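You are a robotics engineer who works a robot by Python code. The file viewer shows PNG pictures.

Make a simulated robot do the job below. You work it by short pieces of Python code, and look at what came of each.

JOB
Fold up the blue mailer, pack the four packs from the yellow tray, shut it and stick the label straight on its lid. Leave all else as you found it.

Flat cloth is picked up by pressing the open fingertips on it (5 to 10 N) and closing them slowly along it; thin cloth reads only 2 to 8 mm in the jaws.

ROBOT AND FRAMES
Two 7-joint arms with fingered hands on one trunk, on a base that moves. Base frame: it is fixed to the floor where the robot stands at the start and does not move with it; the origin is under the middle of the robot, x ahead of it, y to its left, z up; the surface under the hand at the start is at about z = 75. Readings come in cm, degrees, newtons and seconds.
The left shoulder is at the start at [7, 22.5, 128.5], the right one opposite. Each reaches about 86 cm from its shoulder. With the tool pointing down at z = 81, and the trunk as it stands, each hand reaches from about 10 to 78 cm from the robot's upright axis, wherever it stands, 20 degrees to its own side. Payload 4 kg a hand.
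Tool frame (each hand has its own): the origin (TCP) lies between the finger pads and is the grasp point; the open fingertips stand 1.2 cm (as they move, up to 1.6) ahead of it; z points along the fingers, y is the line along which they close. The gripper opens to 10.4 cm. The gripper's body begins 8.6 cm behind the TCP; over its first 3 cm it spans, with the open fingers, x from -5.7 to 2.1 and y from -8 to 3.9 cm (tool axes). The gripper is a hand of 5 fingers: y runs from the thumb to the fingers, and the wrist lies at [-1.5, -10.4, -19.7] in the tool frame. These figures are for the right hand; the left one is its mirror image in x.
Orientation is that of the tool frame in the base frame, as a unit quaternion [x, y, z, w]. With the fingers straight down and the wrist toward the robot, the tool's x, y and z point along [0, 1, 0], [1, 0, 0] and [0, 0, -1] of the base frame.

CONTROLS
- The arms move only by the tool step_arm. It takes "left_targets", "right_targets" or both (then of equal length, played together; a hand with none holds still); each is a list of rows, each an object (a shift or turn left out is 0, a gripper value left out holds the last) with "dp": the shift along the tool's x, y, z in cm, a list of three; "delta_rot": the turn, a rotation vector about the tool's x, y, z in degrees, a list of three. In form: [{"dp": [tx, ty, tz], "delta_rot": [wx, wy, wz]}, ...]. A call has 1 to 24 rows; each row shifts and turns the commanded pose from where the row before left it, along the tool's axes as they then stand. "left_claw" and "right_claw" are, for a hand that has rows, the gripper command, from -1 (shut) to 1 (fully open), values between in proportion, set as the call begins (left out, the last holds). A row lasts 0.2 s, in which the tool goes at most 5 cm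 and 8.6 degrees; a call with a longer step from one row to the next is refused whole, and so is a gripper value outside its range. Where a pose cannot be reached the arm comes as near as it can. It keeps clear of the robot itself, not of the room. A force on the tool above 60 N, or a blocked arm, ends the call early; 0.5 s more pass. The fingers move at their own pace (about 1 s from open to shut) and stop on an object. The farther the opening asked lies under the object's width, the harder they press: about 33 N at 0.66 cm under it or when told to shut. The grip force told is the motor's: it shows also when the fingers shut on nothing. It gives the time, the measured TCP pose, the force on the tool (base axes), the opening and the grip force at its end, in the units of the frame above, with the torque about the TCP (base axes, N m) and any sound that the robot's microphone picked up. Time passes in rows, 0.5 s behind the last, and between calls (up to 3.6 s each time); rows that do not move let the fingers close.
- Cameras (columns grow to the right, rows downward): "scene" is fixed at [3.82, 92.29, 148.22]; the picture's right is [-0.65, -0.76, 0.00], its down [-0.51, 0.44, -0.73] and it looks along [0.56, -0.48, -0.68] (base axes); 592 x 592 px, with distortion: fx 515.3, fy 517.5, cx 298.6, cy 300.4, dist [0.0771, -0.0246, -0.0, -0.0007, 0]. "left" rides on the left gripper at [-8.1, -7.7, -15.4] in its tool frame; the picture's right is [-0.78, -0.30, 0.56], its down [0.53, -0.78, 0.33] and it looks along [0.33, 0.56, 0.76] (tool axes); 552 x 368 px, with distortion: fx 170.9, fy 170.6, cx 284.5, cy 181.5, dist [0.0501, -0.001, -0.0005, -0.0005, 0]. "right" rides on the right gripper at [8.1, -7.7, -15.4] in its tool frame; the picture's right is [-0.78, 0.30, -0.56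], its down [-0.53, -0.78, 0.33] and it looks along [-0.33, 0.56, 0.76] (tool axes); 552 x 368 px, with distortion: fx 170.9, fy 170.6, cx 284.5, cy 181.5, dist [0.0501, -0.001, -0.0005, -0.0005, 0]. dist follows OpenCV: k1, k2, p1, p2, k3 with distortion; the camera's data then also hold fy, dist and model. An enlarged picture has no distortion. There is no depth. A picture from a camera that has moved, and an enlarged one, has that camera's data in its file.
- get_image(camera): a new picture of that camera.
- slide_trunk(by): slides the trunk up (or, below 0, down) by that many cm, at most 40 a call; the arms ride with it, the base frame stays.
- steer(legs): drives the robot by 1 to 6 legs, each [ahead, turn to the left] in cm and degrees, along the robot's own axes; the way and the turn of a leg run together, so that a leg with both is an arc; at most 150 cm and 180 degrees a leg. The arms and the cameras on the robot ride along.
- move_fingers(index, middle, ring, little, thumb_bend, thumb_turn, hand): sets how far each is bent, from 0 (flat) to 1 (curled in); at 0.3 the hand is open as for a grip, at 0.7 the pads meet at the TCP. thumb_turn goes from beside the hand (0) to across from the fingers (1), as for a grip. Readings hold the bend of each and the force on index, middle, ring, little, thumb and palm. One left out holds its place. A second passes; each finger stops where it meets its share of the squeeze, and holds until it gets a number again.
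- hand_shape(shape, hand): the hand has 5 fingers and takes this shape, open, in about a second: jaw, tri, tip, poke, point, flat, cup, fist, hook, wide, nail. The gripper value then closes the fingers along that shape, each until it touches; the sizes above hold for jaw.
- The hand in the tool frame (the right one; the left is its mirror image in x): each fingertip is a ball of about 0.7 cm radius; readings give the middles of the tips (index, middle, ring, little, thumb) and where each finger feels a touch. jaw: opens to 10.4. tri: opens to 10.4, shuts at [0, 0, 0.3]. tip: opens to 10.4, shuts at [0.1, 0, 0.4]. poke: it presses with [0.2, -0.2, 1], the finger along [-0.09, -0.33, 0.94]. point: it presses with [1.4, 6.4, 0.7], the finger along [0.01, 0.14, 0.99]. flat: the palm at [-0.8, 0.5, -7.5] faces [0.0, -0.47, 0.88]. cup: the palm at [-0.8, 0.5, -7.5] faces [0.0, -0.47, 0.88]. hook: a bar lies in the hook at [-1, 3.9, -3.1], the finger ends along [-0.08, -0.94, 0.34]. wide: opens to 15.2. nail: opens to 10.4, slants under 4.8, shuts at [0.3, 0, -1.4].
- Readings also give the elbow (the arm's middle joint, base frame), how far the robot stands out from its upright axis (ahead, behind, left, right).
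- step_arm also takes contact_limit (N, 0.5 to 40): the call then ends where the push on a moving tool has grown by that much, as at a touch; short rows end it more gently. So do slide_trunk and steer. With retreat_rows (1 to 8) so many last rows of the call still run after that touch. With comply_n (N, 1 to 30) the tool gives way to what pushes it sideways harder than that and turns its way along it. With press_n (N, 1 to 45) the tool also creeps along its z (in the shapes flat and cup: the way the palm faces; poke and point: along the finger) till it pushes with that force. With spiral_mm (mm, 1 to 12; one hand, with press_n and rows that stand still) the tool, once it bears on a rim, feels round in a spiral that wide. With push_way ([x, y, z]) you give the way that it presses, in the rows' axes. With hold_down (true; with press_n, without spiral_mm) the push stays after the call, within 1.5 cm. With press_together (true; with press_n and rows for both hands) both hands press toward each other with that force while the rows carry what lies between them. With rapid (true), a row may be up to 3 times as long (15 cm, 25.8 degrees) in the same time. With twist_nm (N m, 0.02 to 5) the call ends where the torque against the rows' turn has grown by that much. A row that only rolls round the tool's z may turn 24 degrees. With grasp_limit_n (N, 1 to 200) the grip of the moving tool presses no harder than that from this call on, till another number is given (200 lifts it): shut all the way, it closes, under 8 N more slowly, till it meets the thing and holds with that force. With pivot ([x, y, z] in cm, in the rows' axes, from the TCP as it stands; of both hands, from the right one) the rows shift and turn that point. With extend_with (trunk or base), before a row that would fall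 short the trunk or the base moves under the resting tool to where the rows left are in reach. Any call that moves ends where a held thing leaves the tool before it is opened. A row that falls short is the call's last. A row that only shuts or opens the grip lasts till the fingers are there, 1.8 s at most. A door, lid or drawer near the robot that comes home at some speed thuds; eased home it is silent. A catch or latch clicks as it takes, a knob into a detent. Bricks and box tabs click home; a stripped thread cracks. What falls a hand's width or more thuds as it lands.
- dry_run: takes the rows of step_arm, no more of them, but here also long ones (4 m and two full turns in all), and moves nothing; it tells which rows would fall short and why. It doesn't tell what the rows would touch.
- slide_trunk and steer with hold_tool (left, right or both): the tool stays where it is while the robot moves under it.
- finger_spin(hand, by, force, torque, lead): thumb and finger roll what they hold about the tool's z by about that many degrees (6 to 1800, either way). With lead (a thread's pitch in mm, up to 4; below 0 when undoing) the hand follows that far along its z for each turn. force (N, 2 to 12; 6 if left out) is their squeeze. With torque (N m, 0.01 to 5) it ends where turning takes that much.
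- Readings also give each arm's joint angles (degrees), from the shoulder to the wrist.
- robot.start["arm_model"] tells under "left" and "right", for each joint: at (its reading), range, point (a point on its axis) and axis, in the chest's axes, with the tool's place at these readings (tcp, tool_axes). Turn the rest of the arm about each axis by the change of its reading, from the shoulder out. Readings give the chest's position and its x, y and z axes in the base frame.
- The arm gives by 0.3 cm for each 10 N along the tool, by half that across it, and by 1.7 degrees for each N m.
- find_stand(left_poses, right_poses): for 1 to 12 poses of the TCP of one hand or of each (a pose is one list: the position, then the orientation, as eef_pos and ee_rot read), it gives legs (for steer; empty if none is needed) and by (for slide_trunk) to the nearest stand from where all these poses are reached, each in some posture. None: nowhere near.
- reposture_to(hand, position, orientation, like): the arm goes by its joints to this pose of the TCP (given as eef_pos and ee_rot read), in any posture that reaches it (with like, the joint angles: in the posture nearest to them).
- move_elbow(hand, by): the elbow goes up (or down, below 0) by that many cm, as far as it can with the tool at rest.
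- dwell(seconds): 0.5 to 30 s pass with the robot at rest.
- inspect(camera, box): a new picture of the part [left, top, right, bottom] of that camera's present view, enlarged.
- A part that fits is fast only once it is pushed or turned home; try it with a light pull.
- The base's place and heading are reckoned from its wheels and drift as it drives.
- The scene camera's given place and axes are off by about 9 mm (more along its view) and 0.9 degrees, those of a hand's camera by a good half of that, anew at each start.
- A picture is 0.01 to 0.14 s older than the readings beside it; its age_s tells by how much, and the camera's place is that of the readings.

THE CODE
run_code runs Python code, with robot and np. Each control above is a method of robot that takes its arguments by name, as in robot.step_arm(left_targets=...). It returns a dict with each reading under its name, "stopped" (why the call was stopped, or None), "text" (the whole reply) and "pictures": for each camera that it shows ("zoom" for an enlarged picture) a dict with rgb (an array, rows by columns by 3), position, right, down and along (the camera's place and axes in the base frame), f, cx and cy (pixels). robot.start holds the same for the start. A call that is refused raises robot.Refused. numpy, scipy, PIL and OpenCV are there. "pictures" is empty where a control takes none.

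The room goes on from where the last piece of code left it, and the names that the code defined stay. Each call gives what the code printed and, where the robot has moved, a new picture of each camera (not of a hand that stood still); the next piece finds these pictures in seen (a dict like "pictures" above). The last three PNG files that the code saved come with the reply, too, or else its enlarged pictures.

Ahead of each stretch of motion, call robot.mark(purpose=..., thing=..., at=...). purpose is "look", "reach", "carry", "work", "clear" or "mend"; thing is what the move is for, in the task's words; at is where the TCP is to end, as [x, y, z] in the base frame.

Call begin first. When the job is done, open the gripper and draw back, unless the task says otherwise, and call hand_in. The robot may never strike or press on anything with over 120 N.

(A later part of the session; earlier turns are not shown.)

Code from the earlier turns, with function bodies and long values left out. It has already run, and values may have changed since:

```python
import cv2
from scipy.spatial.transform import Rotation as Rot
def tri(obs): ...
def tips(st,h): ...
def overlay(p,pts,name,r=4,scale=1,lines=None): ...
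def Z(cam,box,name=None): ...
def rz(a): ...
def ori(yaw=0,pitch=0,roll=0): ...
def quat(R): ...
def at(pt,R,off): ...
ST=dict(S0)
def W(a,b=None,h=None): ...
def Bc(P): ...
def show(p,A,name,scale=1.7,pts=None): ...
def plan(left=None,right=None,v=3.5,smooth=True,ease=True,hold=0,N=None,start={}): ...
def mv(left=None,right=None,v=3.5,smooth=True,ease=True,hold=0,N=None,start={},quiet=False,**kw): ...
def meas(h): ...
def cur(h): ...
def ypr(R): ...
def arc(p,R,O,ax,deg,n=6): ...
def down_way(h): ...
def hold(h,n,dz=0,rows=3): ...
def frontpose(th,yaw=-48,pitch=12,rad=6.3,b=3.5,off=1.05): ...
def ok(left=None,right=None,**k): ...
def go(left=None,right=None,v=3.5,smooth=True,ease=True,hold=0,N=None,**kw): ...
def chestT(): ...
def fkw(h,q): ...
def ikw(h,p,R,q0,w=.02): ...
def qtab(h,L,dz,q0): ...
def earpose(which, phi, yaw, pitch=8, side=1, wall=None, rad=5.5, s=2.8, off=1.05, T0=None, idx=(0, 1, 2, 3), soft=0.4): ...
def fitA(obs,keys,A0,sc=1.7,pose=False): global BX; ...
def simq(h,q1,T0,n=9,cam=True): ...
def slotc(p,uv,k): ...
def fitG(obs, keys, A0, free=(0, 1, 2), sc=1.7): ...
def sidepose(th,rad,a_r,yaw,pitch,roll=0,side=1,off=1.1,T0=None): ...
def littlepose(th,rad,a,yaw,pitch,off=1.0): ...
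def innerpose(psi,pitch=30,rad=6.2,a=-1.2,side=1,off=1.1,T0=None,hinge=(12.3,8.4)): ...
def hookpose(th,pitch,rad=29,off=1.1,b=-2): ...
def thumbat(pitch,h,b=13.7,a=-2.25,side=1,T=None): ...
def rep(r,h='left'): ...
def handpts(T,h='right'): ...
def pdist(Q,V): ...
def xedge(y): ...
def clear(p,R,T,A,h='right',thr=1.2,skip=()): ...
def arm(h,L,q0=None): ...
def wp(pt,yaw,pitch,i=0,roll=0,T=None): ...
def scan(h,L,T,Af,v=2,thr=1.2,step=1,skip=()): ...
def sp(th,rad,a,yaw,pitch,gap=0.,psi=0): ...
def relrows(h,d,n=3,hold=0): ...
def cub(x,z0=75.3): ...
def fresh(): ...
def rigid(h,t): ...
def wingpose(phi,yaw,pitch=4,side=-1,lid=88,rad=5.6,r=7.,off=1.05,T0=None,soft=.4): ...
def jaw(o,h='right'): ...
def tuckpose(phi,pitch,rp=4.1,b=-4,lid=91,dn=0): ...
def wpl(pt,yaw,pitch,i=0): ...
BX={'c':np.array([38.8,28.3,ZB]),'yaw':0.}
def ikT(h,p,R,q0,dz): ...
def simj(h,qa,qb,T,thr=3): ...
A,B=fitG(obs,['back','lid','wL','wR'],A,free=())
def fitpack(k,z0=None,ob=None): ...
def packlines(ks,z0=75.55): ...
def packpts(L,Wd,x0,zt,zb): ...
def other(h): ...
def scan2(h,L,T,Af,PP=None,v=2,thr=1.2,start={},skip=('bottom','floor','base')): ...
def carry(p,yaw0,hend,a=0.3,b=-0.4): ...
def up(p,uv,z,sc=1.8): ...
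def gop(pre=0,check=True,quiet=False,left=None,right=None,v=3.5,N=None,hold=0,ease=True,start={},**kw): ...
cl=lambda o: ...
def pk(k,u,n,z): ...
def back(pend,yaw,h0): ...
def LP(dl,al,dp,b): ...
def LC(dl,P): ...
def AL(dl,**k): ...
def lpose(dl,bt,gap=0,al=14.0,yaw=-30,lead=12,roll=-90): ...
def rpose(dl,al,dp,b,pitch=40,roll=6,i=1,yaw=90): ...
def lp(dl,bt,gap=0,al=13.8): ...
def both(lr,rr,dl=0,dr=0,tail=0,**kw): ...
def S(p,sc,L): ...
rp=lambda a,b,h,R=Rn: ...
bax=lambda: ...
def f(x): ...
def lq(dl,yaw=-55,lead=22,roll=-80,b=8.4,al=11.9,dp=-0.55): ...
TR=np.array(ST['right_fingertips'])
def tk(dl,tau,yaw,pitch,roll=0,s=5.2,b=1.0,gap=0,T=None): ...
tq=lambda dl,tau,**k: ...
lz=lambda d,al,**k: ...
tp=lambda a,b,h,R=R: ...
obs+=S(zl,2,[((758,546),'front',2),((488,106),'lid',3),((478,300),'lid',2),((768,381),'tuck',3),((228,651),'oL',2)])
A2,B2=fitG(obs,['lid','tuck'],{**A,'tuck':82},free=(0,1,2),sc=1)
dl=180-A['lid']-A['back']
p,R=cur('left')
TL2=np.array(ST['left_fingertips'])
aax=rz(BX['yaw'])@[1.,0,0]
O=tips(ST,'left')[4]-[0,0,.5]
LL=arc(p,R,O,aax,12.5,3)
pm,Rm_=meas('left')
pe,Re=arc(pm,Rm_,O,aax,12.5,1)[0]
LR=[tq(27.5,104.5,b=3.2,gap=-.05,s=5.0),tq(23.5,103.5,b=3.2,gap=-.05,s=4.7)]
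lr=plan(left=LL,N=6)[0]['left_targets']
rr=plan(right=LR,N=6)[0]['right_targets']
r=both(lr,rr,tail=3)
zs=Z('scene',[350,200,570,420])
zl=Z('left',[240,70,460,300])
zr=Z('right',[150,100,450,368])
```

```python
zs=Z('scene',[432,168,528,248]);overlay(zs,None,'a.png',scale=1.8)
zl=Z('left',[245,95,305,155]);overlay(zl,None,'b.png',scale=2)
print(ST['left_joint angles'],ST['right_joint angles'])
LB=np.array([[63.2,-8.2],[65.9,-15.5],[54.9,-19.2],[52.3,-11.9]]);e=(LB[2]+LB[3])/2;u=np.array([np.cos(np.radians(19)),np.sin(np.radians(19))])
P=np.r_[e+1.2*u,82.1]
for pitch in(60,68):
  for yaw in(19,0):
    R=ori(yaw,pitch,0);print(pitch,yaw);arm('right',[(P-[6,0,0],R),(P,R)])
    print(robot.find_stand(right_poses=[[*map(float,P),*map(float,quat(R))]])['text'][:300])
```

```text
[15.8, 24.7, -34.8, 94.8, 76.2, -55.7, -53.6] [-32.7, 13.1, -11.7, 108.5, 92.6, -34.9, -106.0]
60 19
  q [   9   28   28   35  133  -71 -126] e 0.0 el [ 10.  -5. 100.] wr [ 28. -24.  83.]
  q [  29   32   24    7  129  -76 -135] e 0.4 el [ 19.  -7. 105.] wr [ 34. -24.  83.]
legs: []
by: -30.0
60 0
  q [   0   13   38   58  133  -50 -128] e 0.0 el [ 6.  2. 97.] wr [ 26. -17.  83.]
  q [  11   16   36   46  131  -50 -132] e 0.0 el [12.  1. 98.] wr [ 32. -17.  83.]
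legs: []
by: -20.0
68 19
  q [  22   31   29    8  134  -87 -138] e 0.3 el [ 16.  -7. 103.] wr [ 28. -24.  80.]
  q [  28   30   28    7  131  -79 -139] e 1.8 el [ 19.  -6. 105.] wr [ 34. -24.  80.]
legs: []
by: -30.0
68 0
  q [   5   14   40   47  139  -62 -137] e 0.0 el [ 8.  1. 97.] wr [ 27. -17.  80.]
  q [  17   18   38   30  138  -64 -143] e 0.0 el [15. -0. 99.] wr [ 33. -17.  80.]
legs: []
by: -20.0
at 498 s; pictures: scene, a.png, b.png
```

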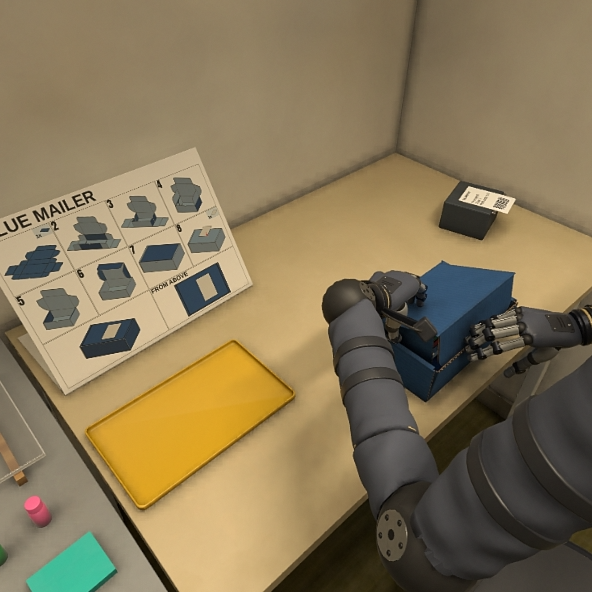

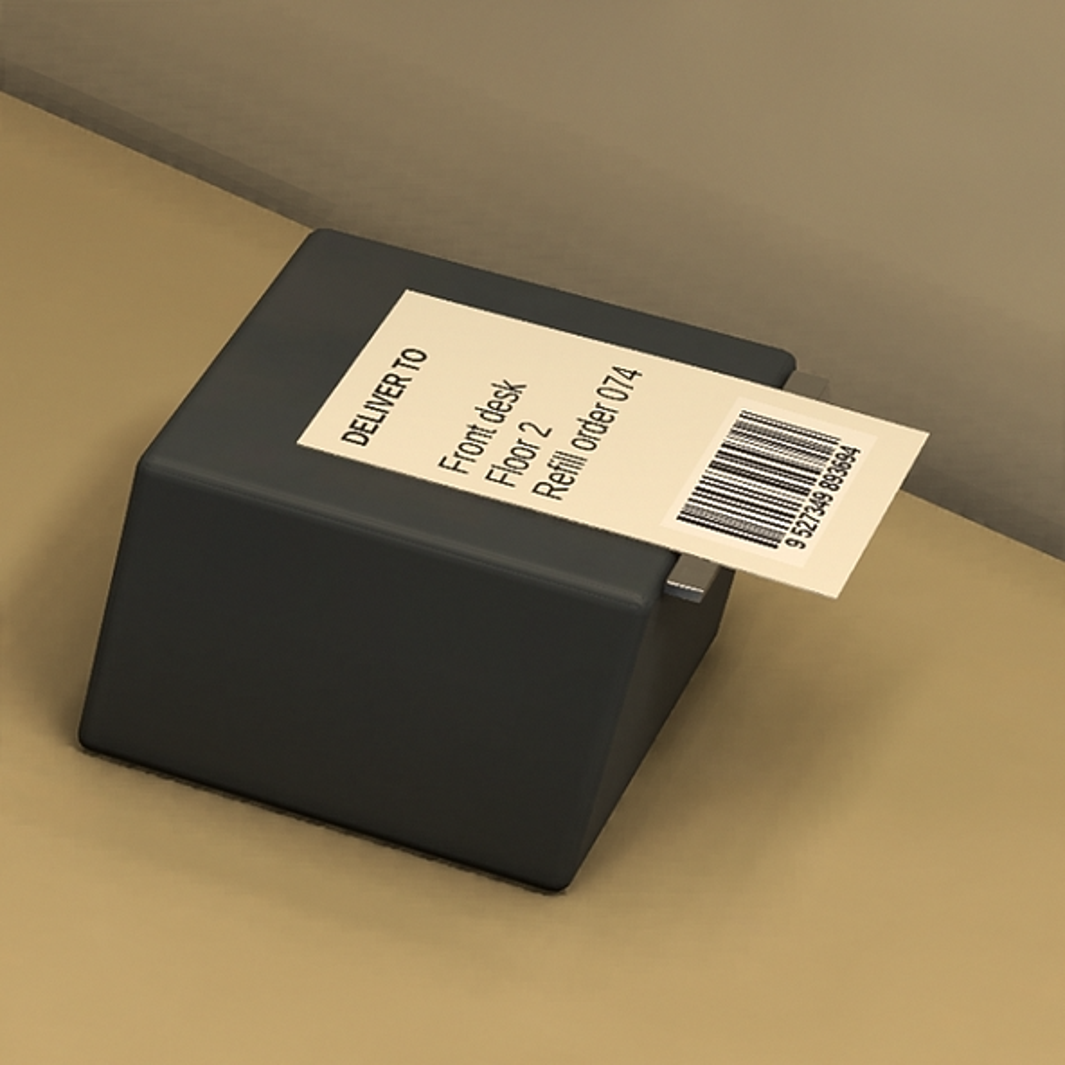

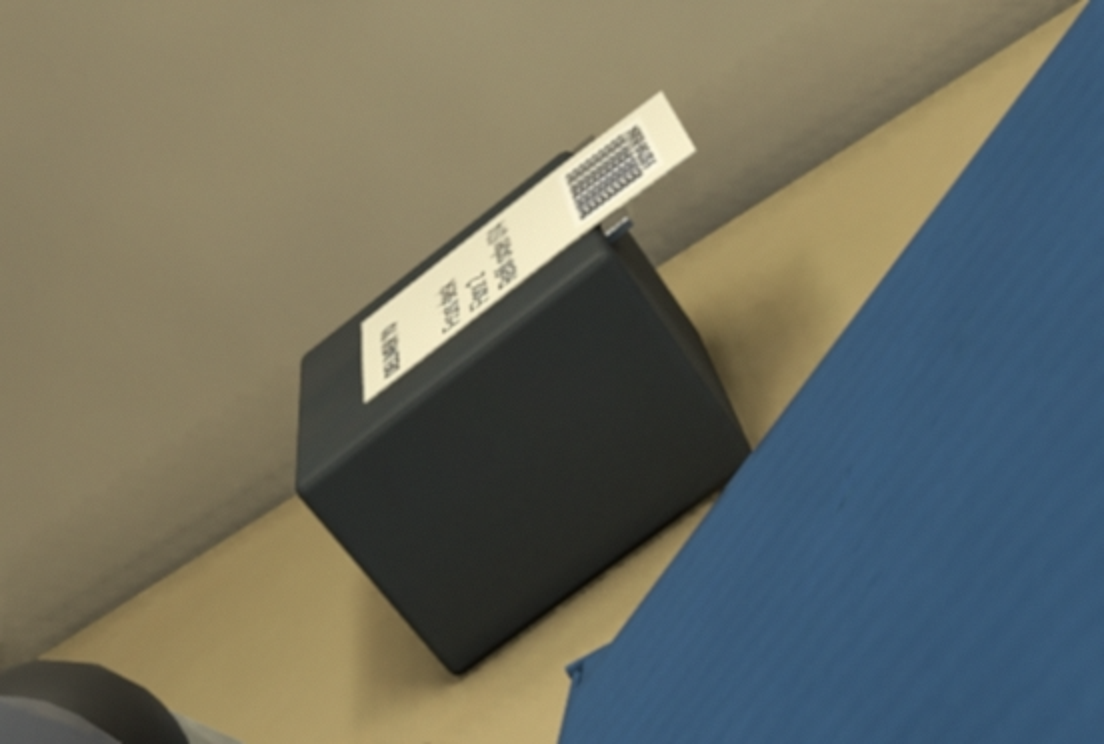

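```python
zs0,zl0=zs,zl
TL2=np.array(ST['left_fingertips']);pm,Rm_=meas('left')
def lpress(h,ang,a=1.0,b=5.0):
    R=Rot.from_rotvec(np.radians(ang)*aax).as_matrix()@Rot.from_rotvec(np.radians(-3*ang/26)*bax()).as_matrix()@Rm_
    return at(W(a,b,h),R,TL2[0]),R
LL=[lpress(11.3,7,1.15),lpress(10.3,15,0.9),lpress(9.3,23,0.7),lpress(8.6,27,0.6)]
for (p,R),d in zip(LL,(19,11,4,-1)): print(Bc(p+TL2@R.T).round(1).tolist(),clear(p,R,TL2,AL(d,tuck=95),'left',0.8))
arm('left',LL)
p,R=cur('right');LR=[(p+W(-2.2,-1.0,0.8)-W(0,0,0),R)]
lr=plan(left=LL,N=10)[0]['left_targets'];rr=plan(right=LR,N=6)[0]['right_targets']
robot.mark(purpose='work',thing='mailer lid',at=[float(x) for x in LL[-1][0]])
r=both(lr,rr,dl=1,tail=3,contact_limit=15)
print(r['stopped'],Bc(tips(ST,'left')).round(2).tolist());print([l for l in r['text'].split('\n') if 'sound' in l or 'hear' in l])
A.update(AL(0,tuck=90))
zs=Z('scene',[350,200,570,420]);show(zs,A,'a.png',1.7)
zl=Z('left',[200,70,460,330]);overlay(zl,None,'b.png',scale=2)
zr=Z('right',[150,100,450,368]);overlay(zr,None,'c.png',scale=2)
```

```text
[[1.2, 5.0, 11.3], [2.8, 5.5, 11.3], [4.5, 5.9, 11.4], [6.0, 6.2, 12.7], [-0.0, 12.5, 9.6]] {'lid': ('f0', -0.2), 'wL': ('th', 0.2), 'oL': ('th', 0.5), 'iL': ('th', 0.6)}
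[[0.9, 5.0, 10.3], [2.6, 5.5, 10.4], [4.2, 5.8, 10.6], [5.7, 6.0, 11.9], [-0.3, 12.7, 9.6]] {'lid': ('f0', -0.2), 'wL': ('th', 0.3), 'oL': ('th', 0.5), 'iL': ('th', 0.8)}
[[0.7, 5.0, 9.3], [2.4, 5.4, 9.4], [4.0, 5.8, 9.8], [5.5, 5.7, 11.1], [-0.4, 12.7, 9.7]] {'lid': ('f0', -0.3), 'wL': ('th', 0.7), 'oL': ('th', 0.6)}
[[0.6, 5.0, 8.6], [2.3, 5.4, 8.8], [3.9, 5.7, 9.1], [5.4, 5.6, 10.5], [-0.5, 12.7, 9.5]] {'lid': ('f0', -0.3), 'oL': ('th', 0.4), 'iL': ('th', 0.7)}
  q [ 18  25 -37  98  66 -59 -45] e 0.0 el [ 13.  69. 100.] wr [ 39.  51. 102.]
  q [ 20  24 -41 100  57 -63 -38] e 0.0 el [ 14.  68. 100.] wr [ 38.  49. 104.]
  q [ 22  22 -44 101  48 -69 -32] e 0.0 el [ 15.  67. 100.] wr [ 38.  46. 105.]
  q [ 24  21 -46 101  44 -71 -30] e 0.0 el [ 16.  66. 100.] wr [ 38.  45. 105.]
  * left_mean force [0.63, -0.65, 2.84]
  * left_touch [[-1.0, 4.02, 1.17], None, None, None, None]
  * right_mean force [-0.14, -0.04, 0.0]
l p [40.32, 36.23, 84.72] F [0.5, 0.5, 2.7] M [-0.09, -0.03, 0.04] w 6.53 ff [2.9, 0.0, 0.1, 0.1, 0.0, 0.1] el [16.47, 66.69, 100.93]
r p [25.46, 27.56, 81.75] F [0.0, 0.2, 0.1] M [0.03, 0.04, 0.0] w 8.98 ff [0.0, 0.0, 0.1, 0.0, 0.0, 0.0] el [-13.59, 2.32, 101.58]
None [[0.66, 5.19, 8.71], [2.42, 5.43, 8.93], [4.06, 5.74, 9.28], [5.55, 5.6, 10.63], [-0.25, 12.91, 9.39]]
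[]
at 501 s; pictures: scene, right, left, a.png, b.png, c.png
```

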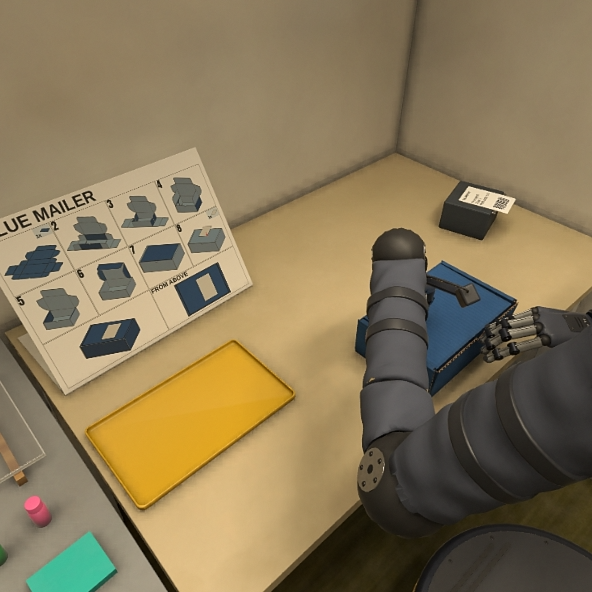

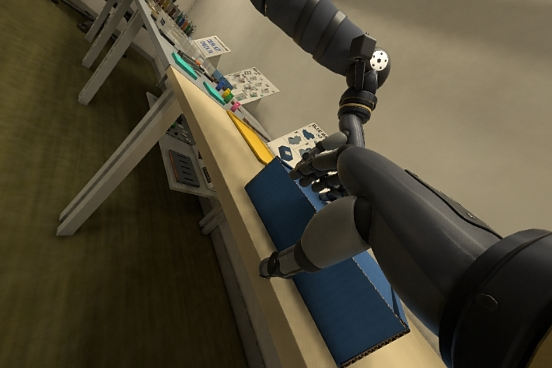

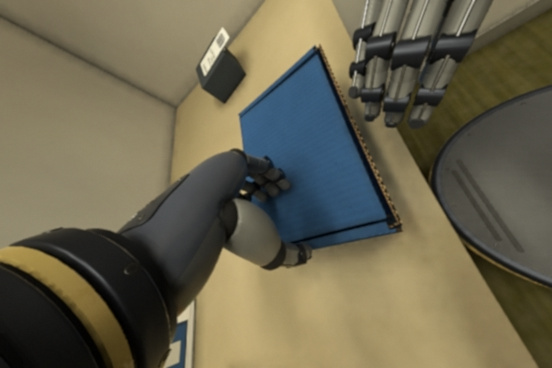

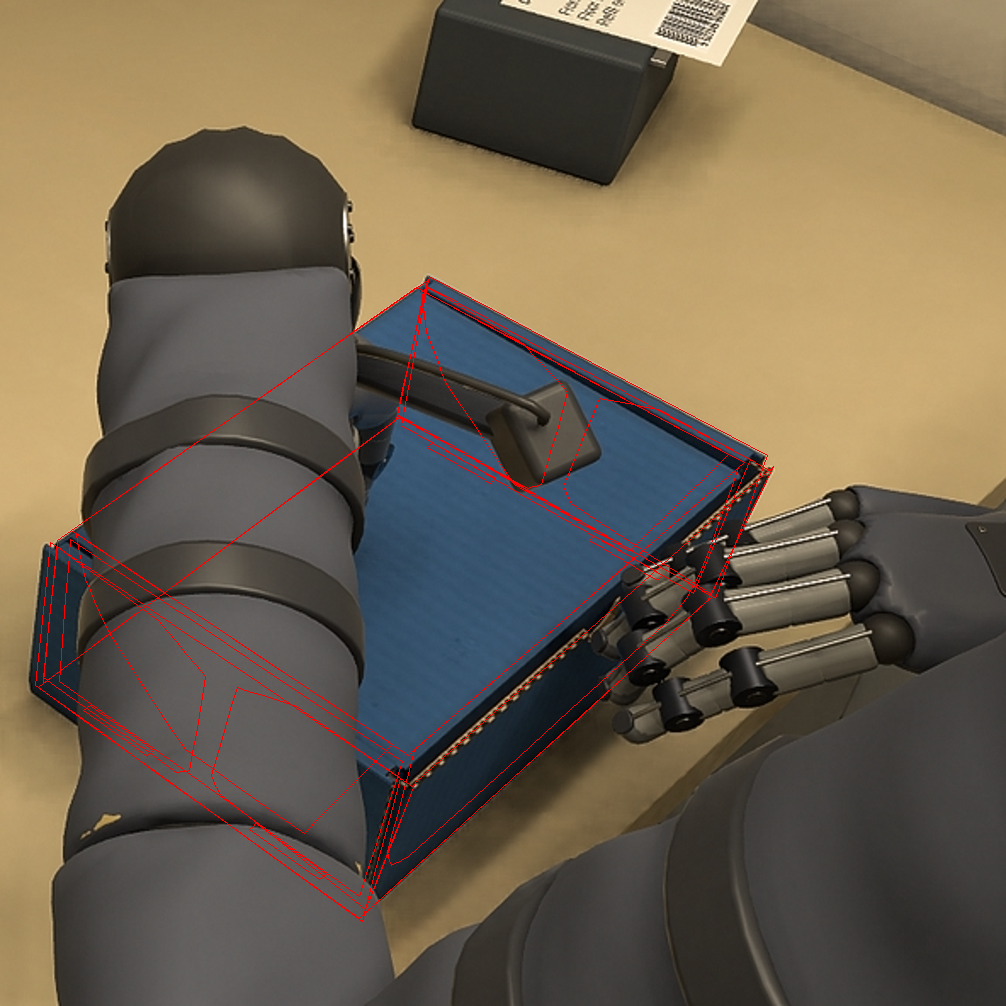

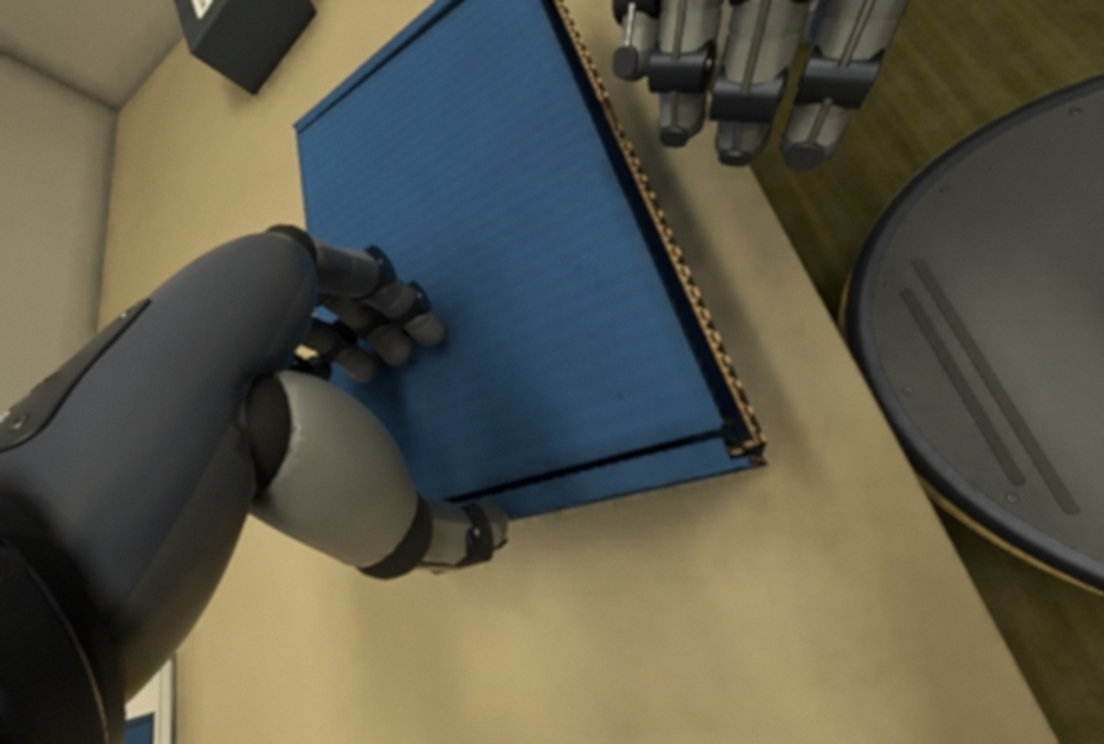

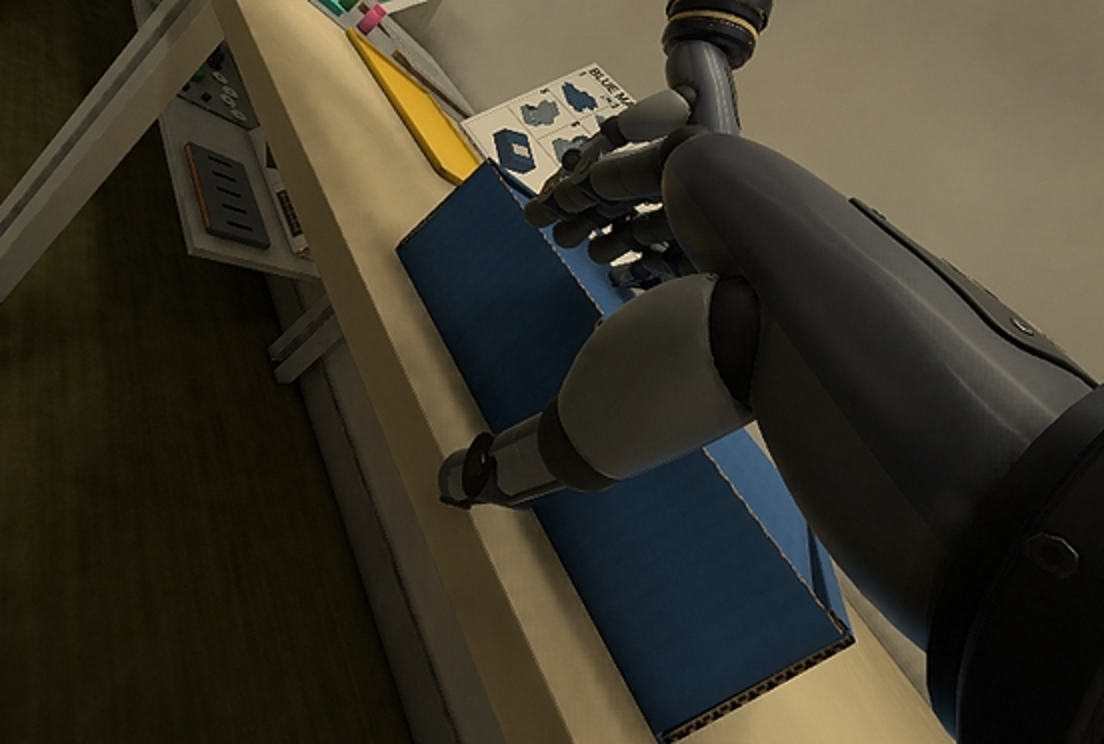

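```python
p,R=cur('left')
r=mv(left=[(p,R)],N=1,hold=4,press_n=9,push_way=down_way('left'))
print(Bc(tips(ST,'left')).round(2).tolist(),[l for l in r['text'].split('\n') if not l.startswith(('left_','right_','chest','stands','trunk','robot x'))])
zl=Z('left',[200,30,460,300]);overlay(zl,None,'b.png',scale=2)
zs=Z('scene',[400,260,530,390]);overlay(zs,None,'a.png',scale=1.7)
```

```text
* left_mean force [-0.66, 1.61, 8.04]
  * left_touch [[-1.03, 4.05, 1.11], None, None, None, None]
  * right_mean force [-0.09, 0.03, 0.06]
l p [40.29, 36.2, 84.62] F [-1.1, 2.6, 7.6] M [-0.23, 0.02, -0.04] w 6.52 ff [7.9, 0.0, 0.1, 0.1, 0.0, 0.0] el [16.09, 66.95, 100.82]
r p [25.42, 27.59, 81.76] F [0.6, -1.0, -0.1] M [0.02, -0.01, -0.02] w 8.98 ff [0.0, 0.1, 0.0, 0.1, 0.1, 0.0] el [-13.59, 2.32, 101.58]
[[0.74, 5.22, 8.7], [2.38, 5.4, 8.85], [4.03, 5.7, 9.19], [5.51, 5.57, 10.54], [-0.27, 12.88, 9.27]] ['clock: 502.9', "left joints allow a turn about the tool's z of: [170.0, -90.0]"]
at 503 s; pictures: scene, b.png, a.png
```

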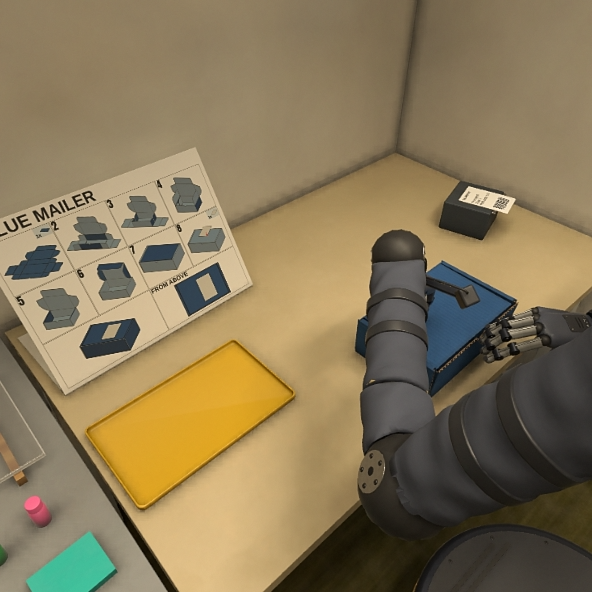

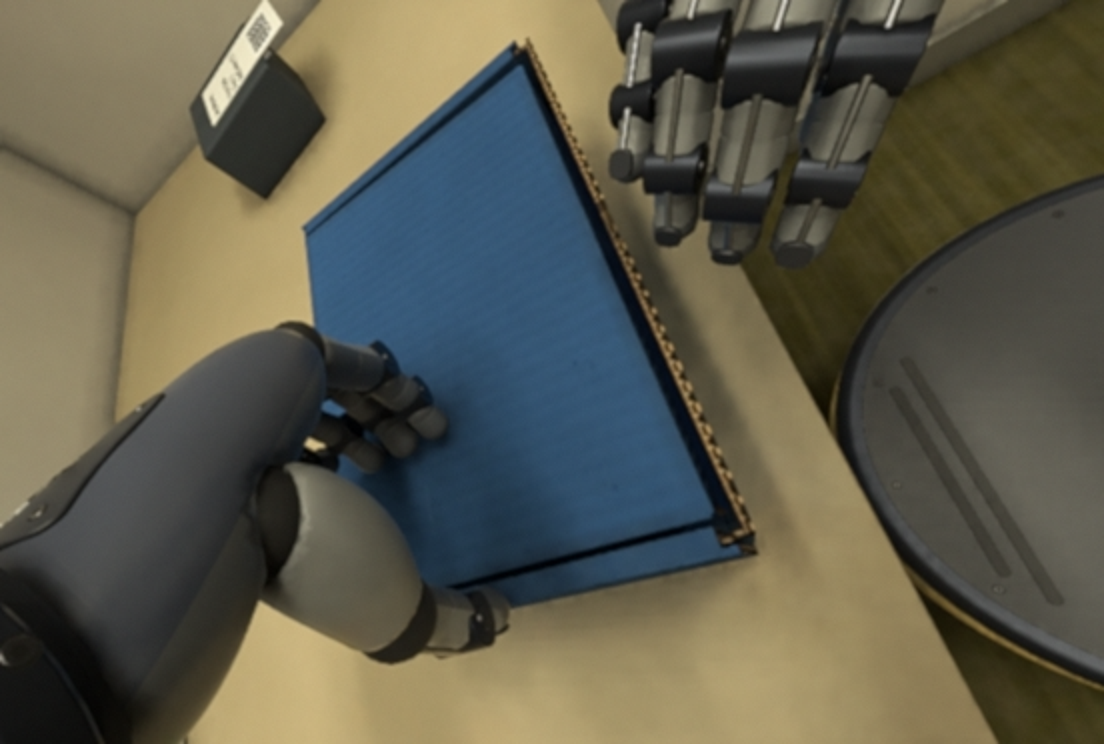

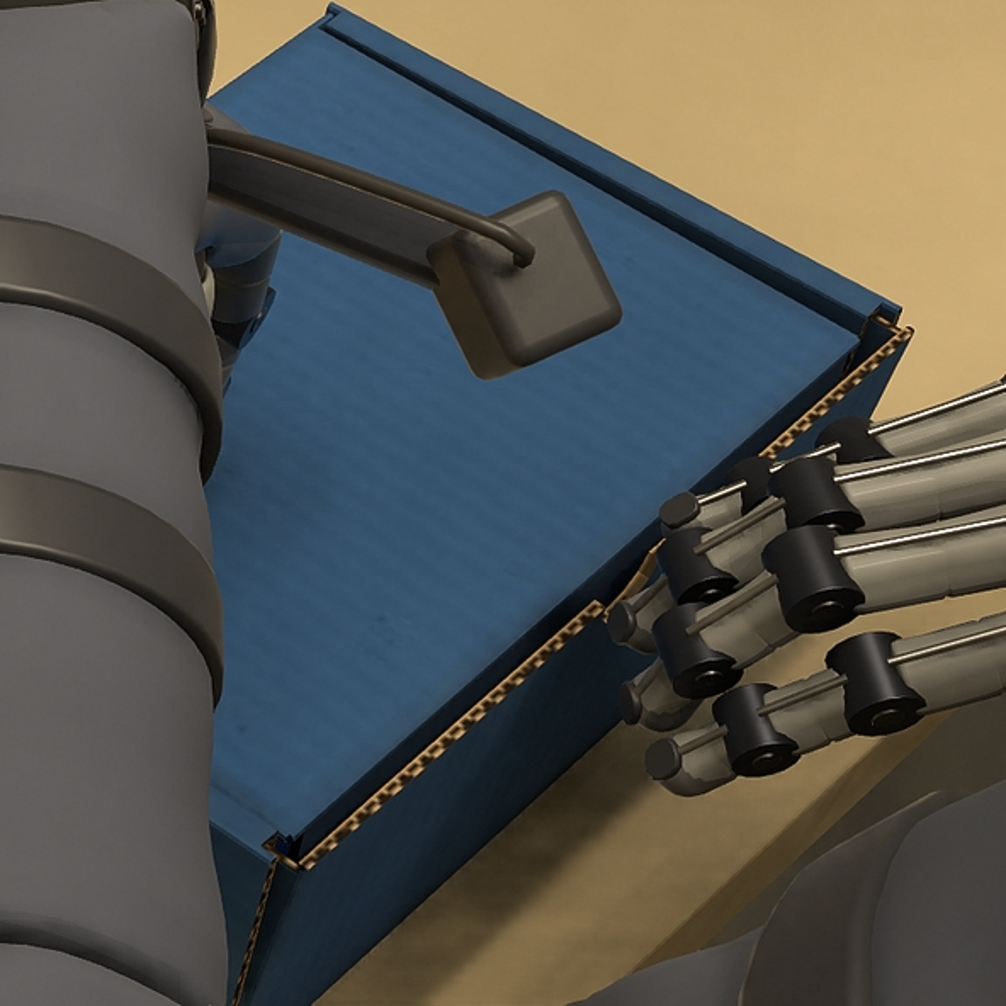

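```python
p,R=cur('left')
robot.mark(purpose='clear',thing='mailer lid',at=[float(x) for x in p+[0,0,2.7]])
r=go(left=[(p+[0,0,2.7],R)],N=4,hold=3)
print(Bc(tips(ST,'left')).round(2).tolist())
zl=Z('left',[200,30,460,300]);overlay(zl,None,'b.png',scale=2)
zs=Z('scene',[400,260,530,390]);overlay(zs,None,'a.png',scale=1.7)
zr=Z('right',[150,100,450,368]);overlay(zr,None,'c.png',scale=2)
```

```text
* left_mean force [-0.09, 0.35, -0.19]
  * right_mean force [-0.15, -0.38, -0.02]
l p [40.26, 36.1, 86.89] F [-0.2, 0.3, -0.6] M [0.0, -0.02, -0.02] w 6.64 ff [0.0, 0.1, 0.1, 0.0, 0.0, 0.0] el [17.11, 66.77, 101.14]
r p [25.43, 27.59, 81.76] F [-0.8, -0.1, 0.9] M [0.02, 0.02, 0.0] w 8.98 ff [0.0, 0.0, 0.1, 0.1, 0.1, 0.0] el [-13.59, 2.32, 101.58]
[[0.69, 5.0, 10.87], [2.34, 5.3, 11.08], [3.98, 5.6, 11.43], [5.47, 5.45, 12.77], [-0.3, 12.78, 11.59]]
at 505 s; pictures: scene, left, b.png, a.png, c.png
```

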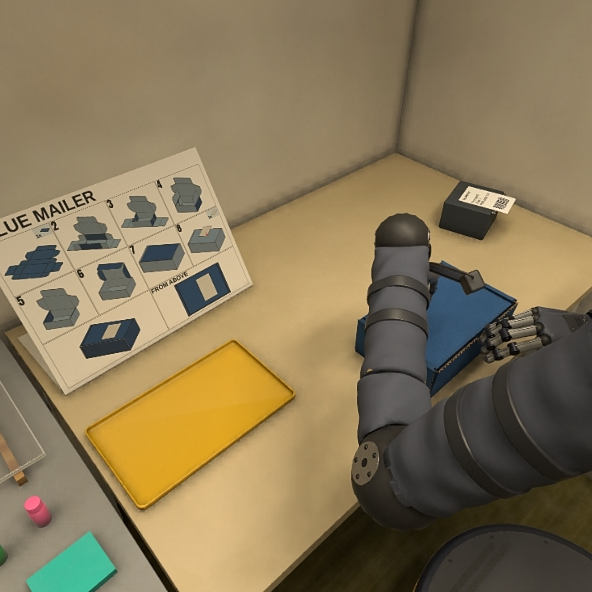

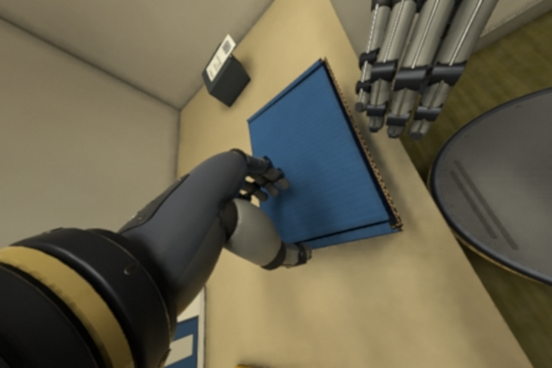

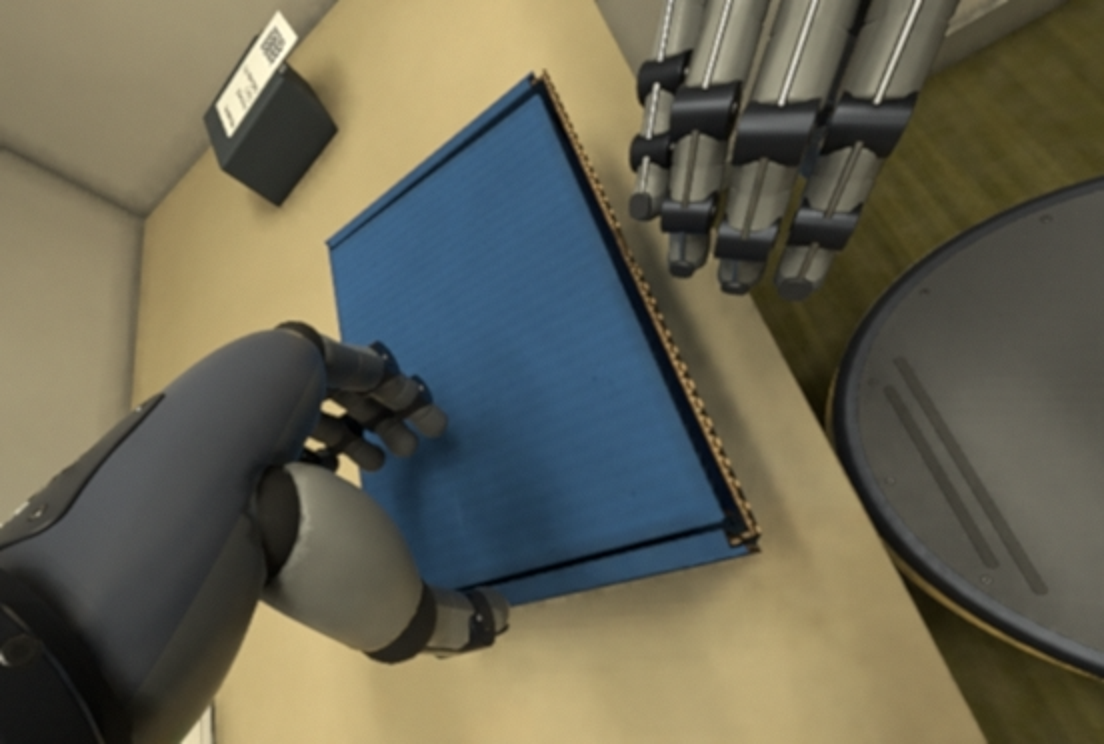

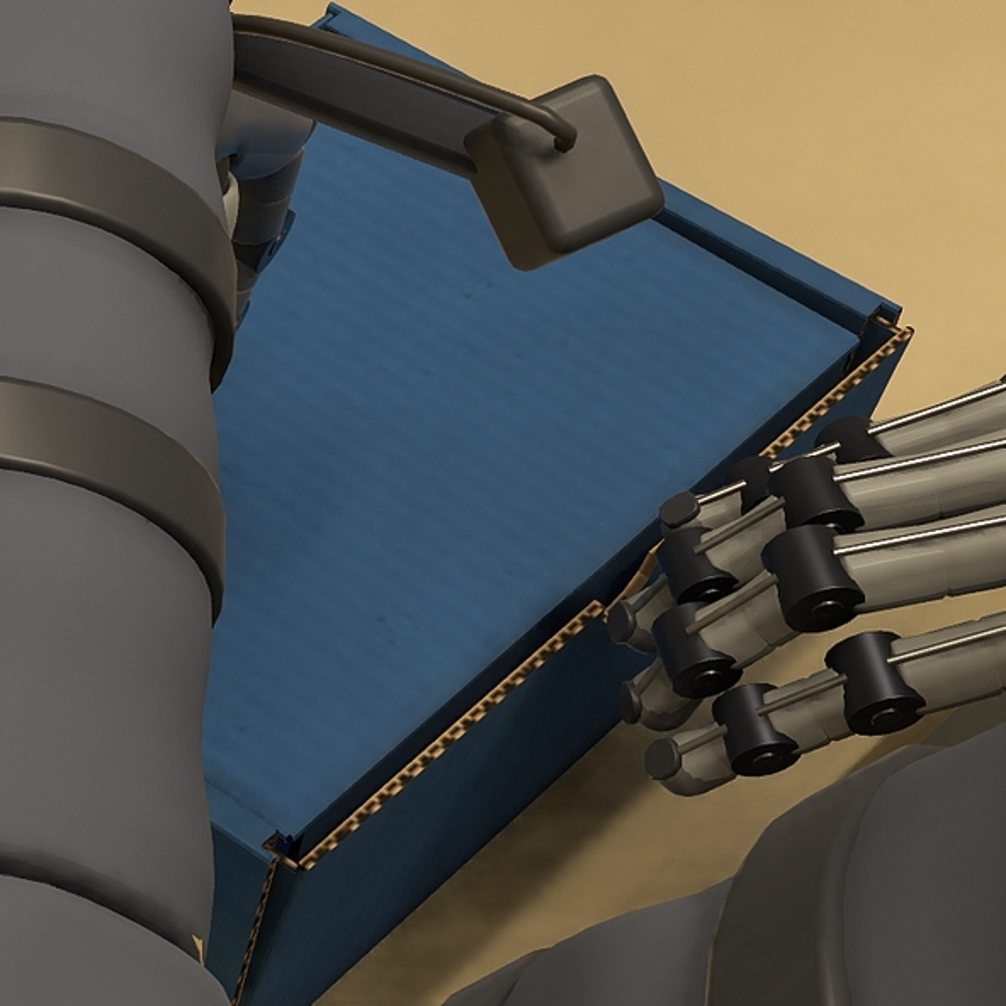

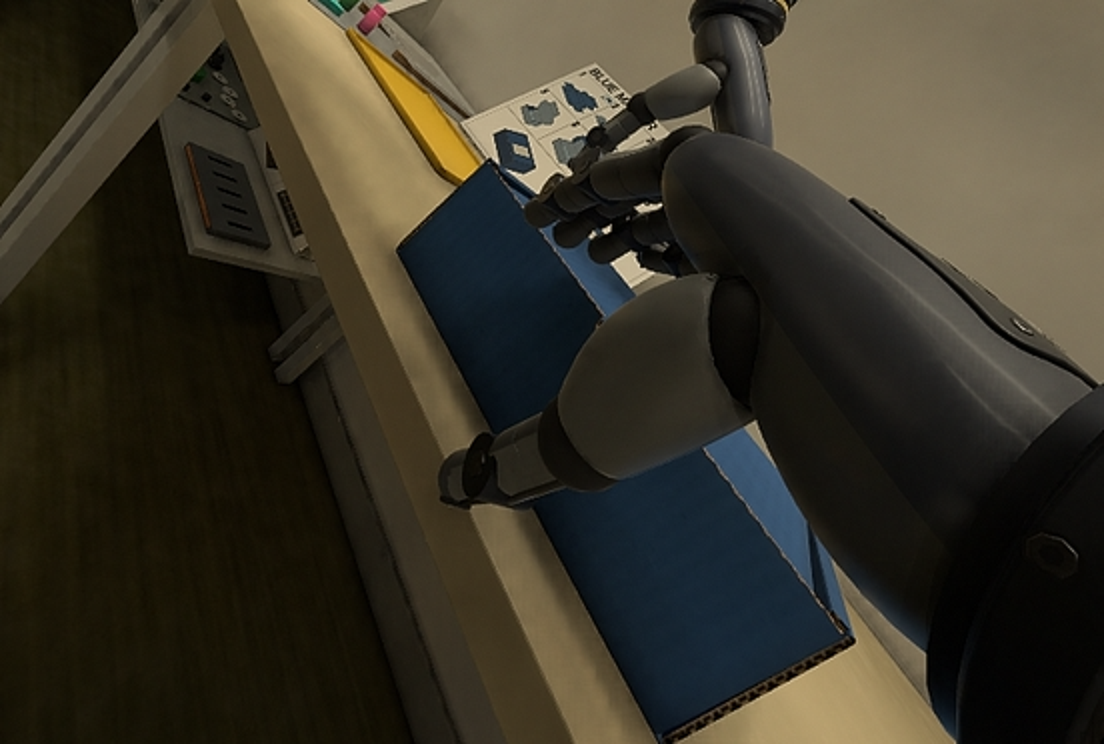

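```python
zb=Z('scene',[150,215,260,325]);overlay(zb,None,'a.png',scale=1.8)
zl=Z('left',[195,25,260,110]);overlay(zl,None,'b.png',scale=2)
c0=[(297,444),(407,290),(930,433),(836,598)];c1=[(365,402),(361,323),(660,91),(696,149)]
for a_,b_ in zip(c0,c1):
    X,res=tri([(zs0,(np.array(a_)+.5)/1.8-.5),(zl0,(np.array(b_)+.5)/2-.5)]);print(X,np.round(res,2))
```

```text
[62.55 -7.32 82.67] [0.16 0.16]
[ 65.   -14.32  82.78] [0.14 0.14]
[ 54.08 -17.63  82.9 ] [0.09 0.09]
[ 51.57 -10.55  82.85] [0.12 0.12]
at 505 s; pictures: a.png, b.png
```

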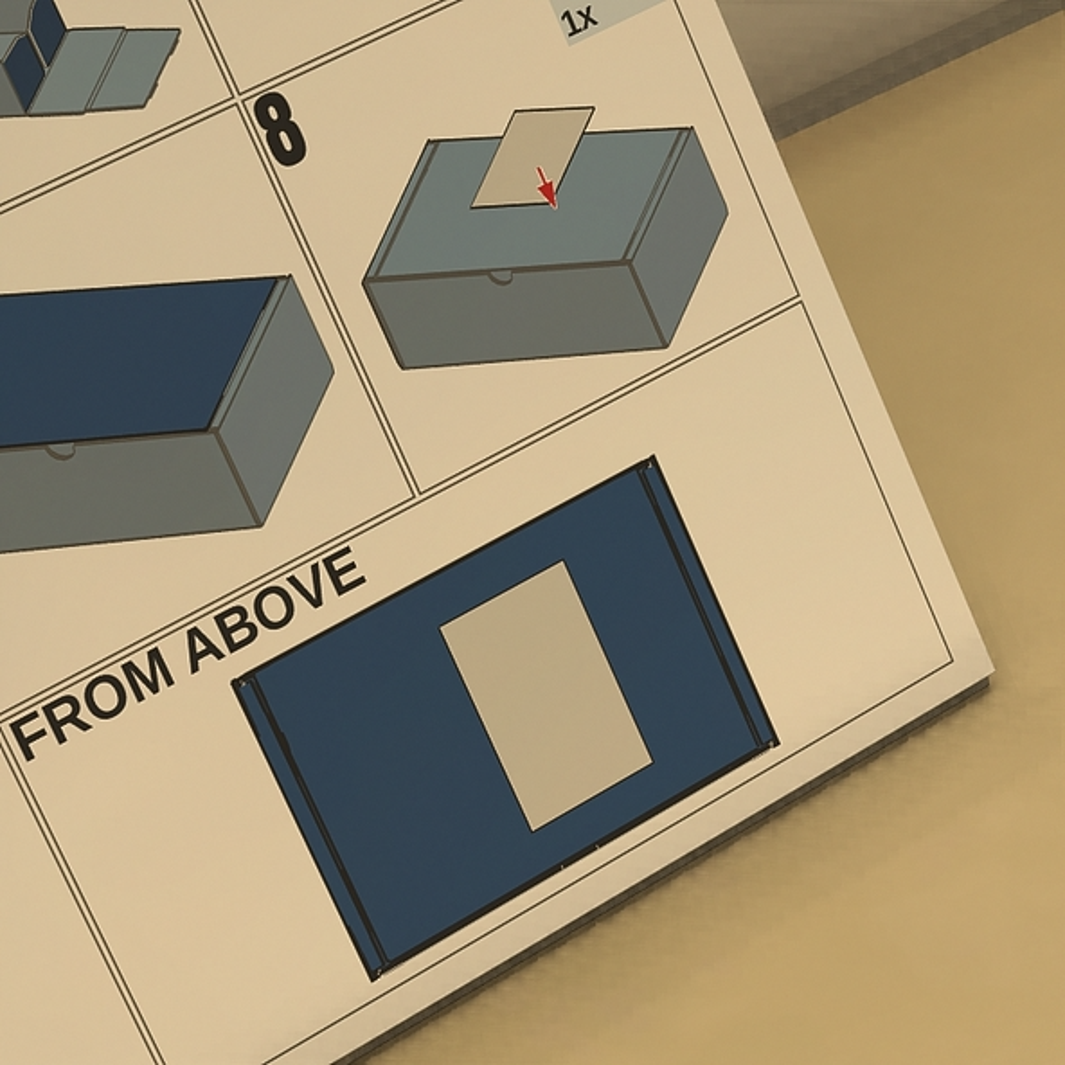

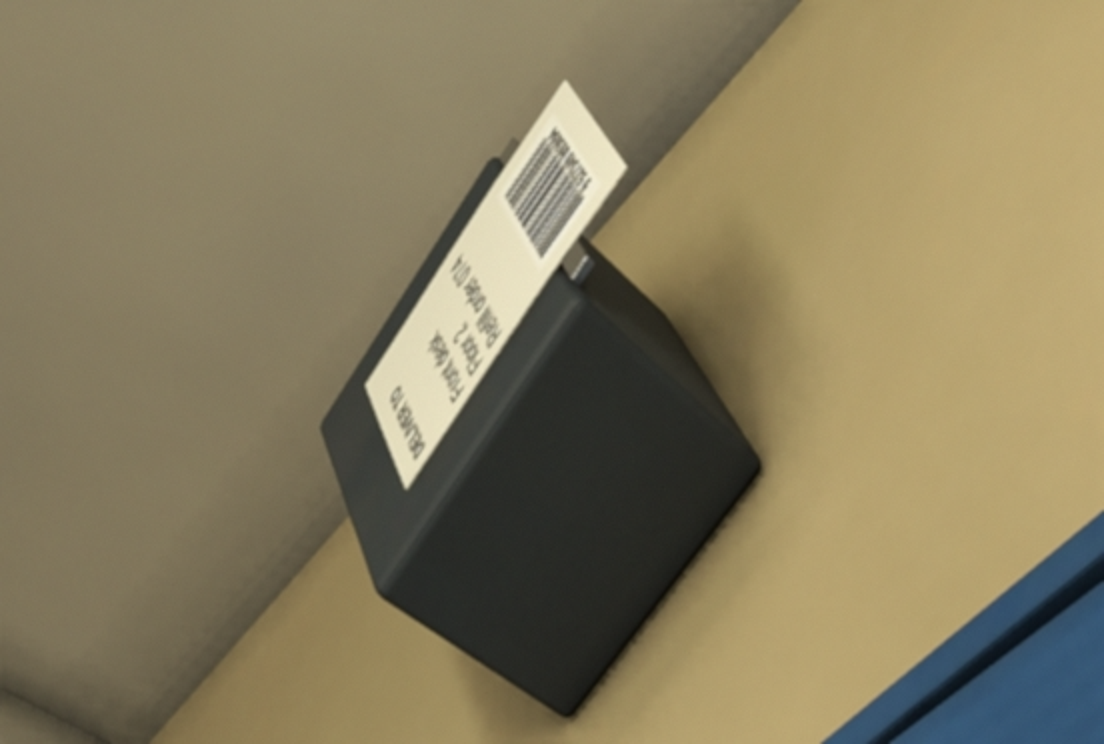

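```python
src=np.float32([[232,683],[654,456],[778,743],[373,982]]);dst=np.float32([[8.4,12.67],[8.4,-12.67],[-8.4,-12.67],[-8.4,12.67]])
Hm=cv2.getPerspectiveTransform(src,dst);lab=cv2.perspectiveTransform(np.float32([[[440,627],[563,560],[653,762],[533,831]]]),Hm)[0];print(lab,lab.mean(0))
zb=Z('scene',[72,305,152,370]);overlay(zb,None,'a.png',scale=1.8)
print(tri([(zs0,(np.array([836,598])+.5)/1.8-.5),(zl,(np.array([627,166])+.5)/2-.5)]),tri([(zs0,(np.array([930,433])+.5)/1.8-.5),(zl,(np.array([566,80])+.5)/2-.5)]))
print(tri([(zs0,(np.array([567,891])+.5)/1.8-.5),(zl,(np.array([761,467])+.5)/2-.5)]),tri([(zs0,(np.array([81,745])+.5)/1.8-.5),(zl,(np.array([569,716])+.5)/2-.5)]))
```

```text
[[ 5.88  1.77]
 [ 5.87 -5.73]
 [-5.84 -5.76]
 [-5.8   1.75]] [ 0.03 -1.99]
(array([ 52.03, -11.43,  82.31]), [np.float64(0.08158830467050258), np.float64(0.08158830467050723)]) (array([ 54.57, -18.6 ,  82.34]), [np.float64(0.06670192830532562), np.float64(0.0667019283053283)])
(array([54.83, -9.05, 74.55]), [np.float64(0.025018545679508338), np.float64(0.02501854567950406)]) (array([65.63, -6.22, 74.  ]), [np.float64(0.07028690929832013), np.float64(0.07028690929831313)])
at 505 s; pictures: a.png
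```

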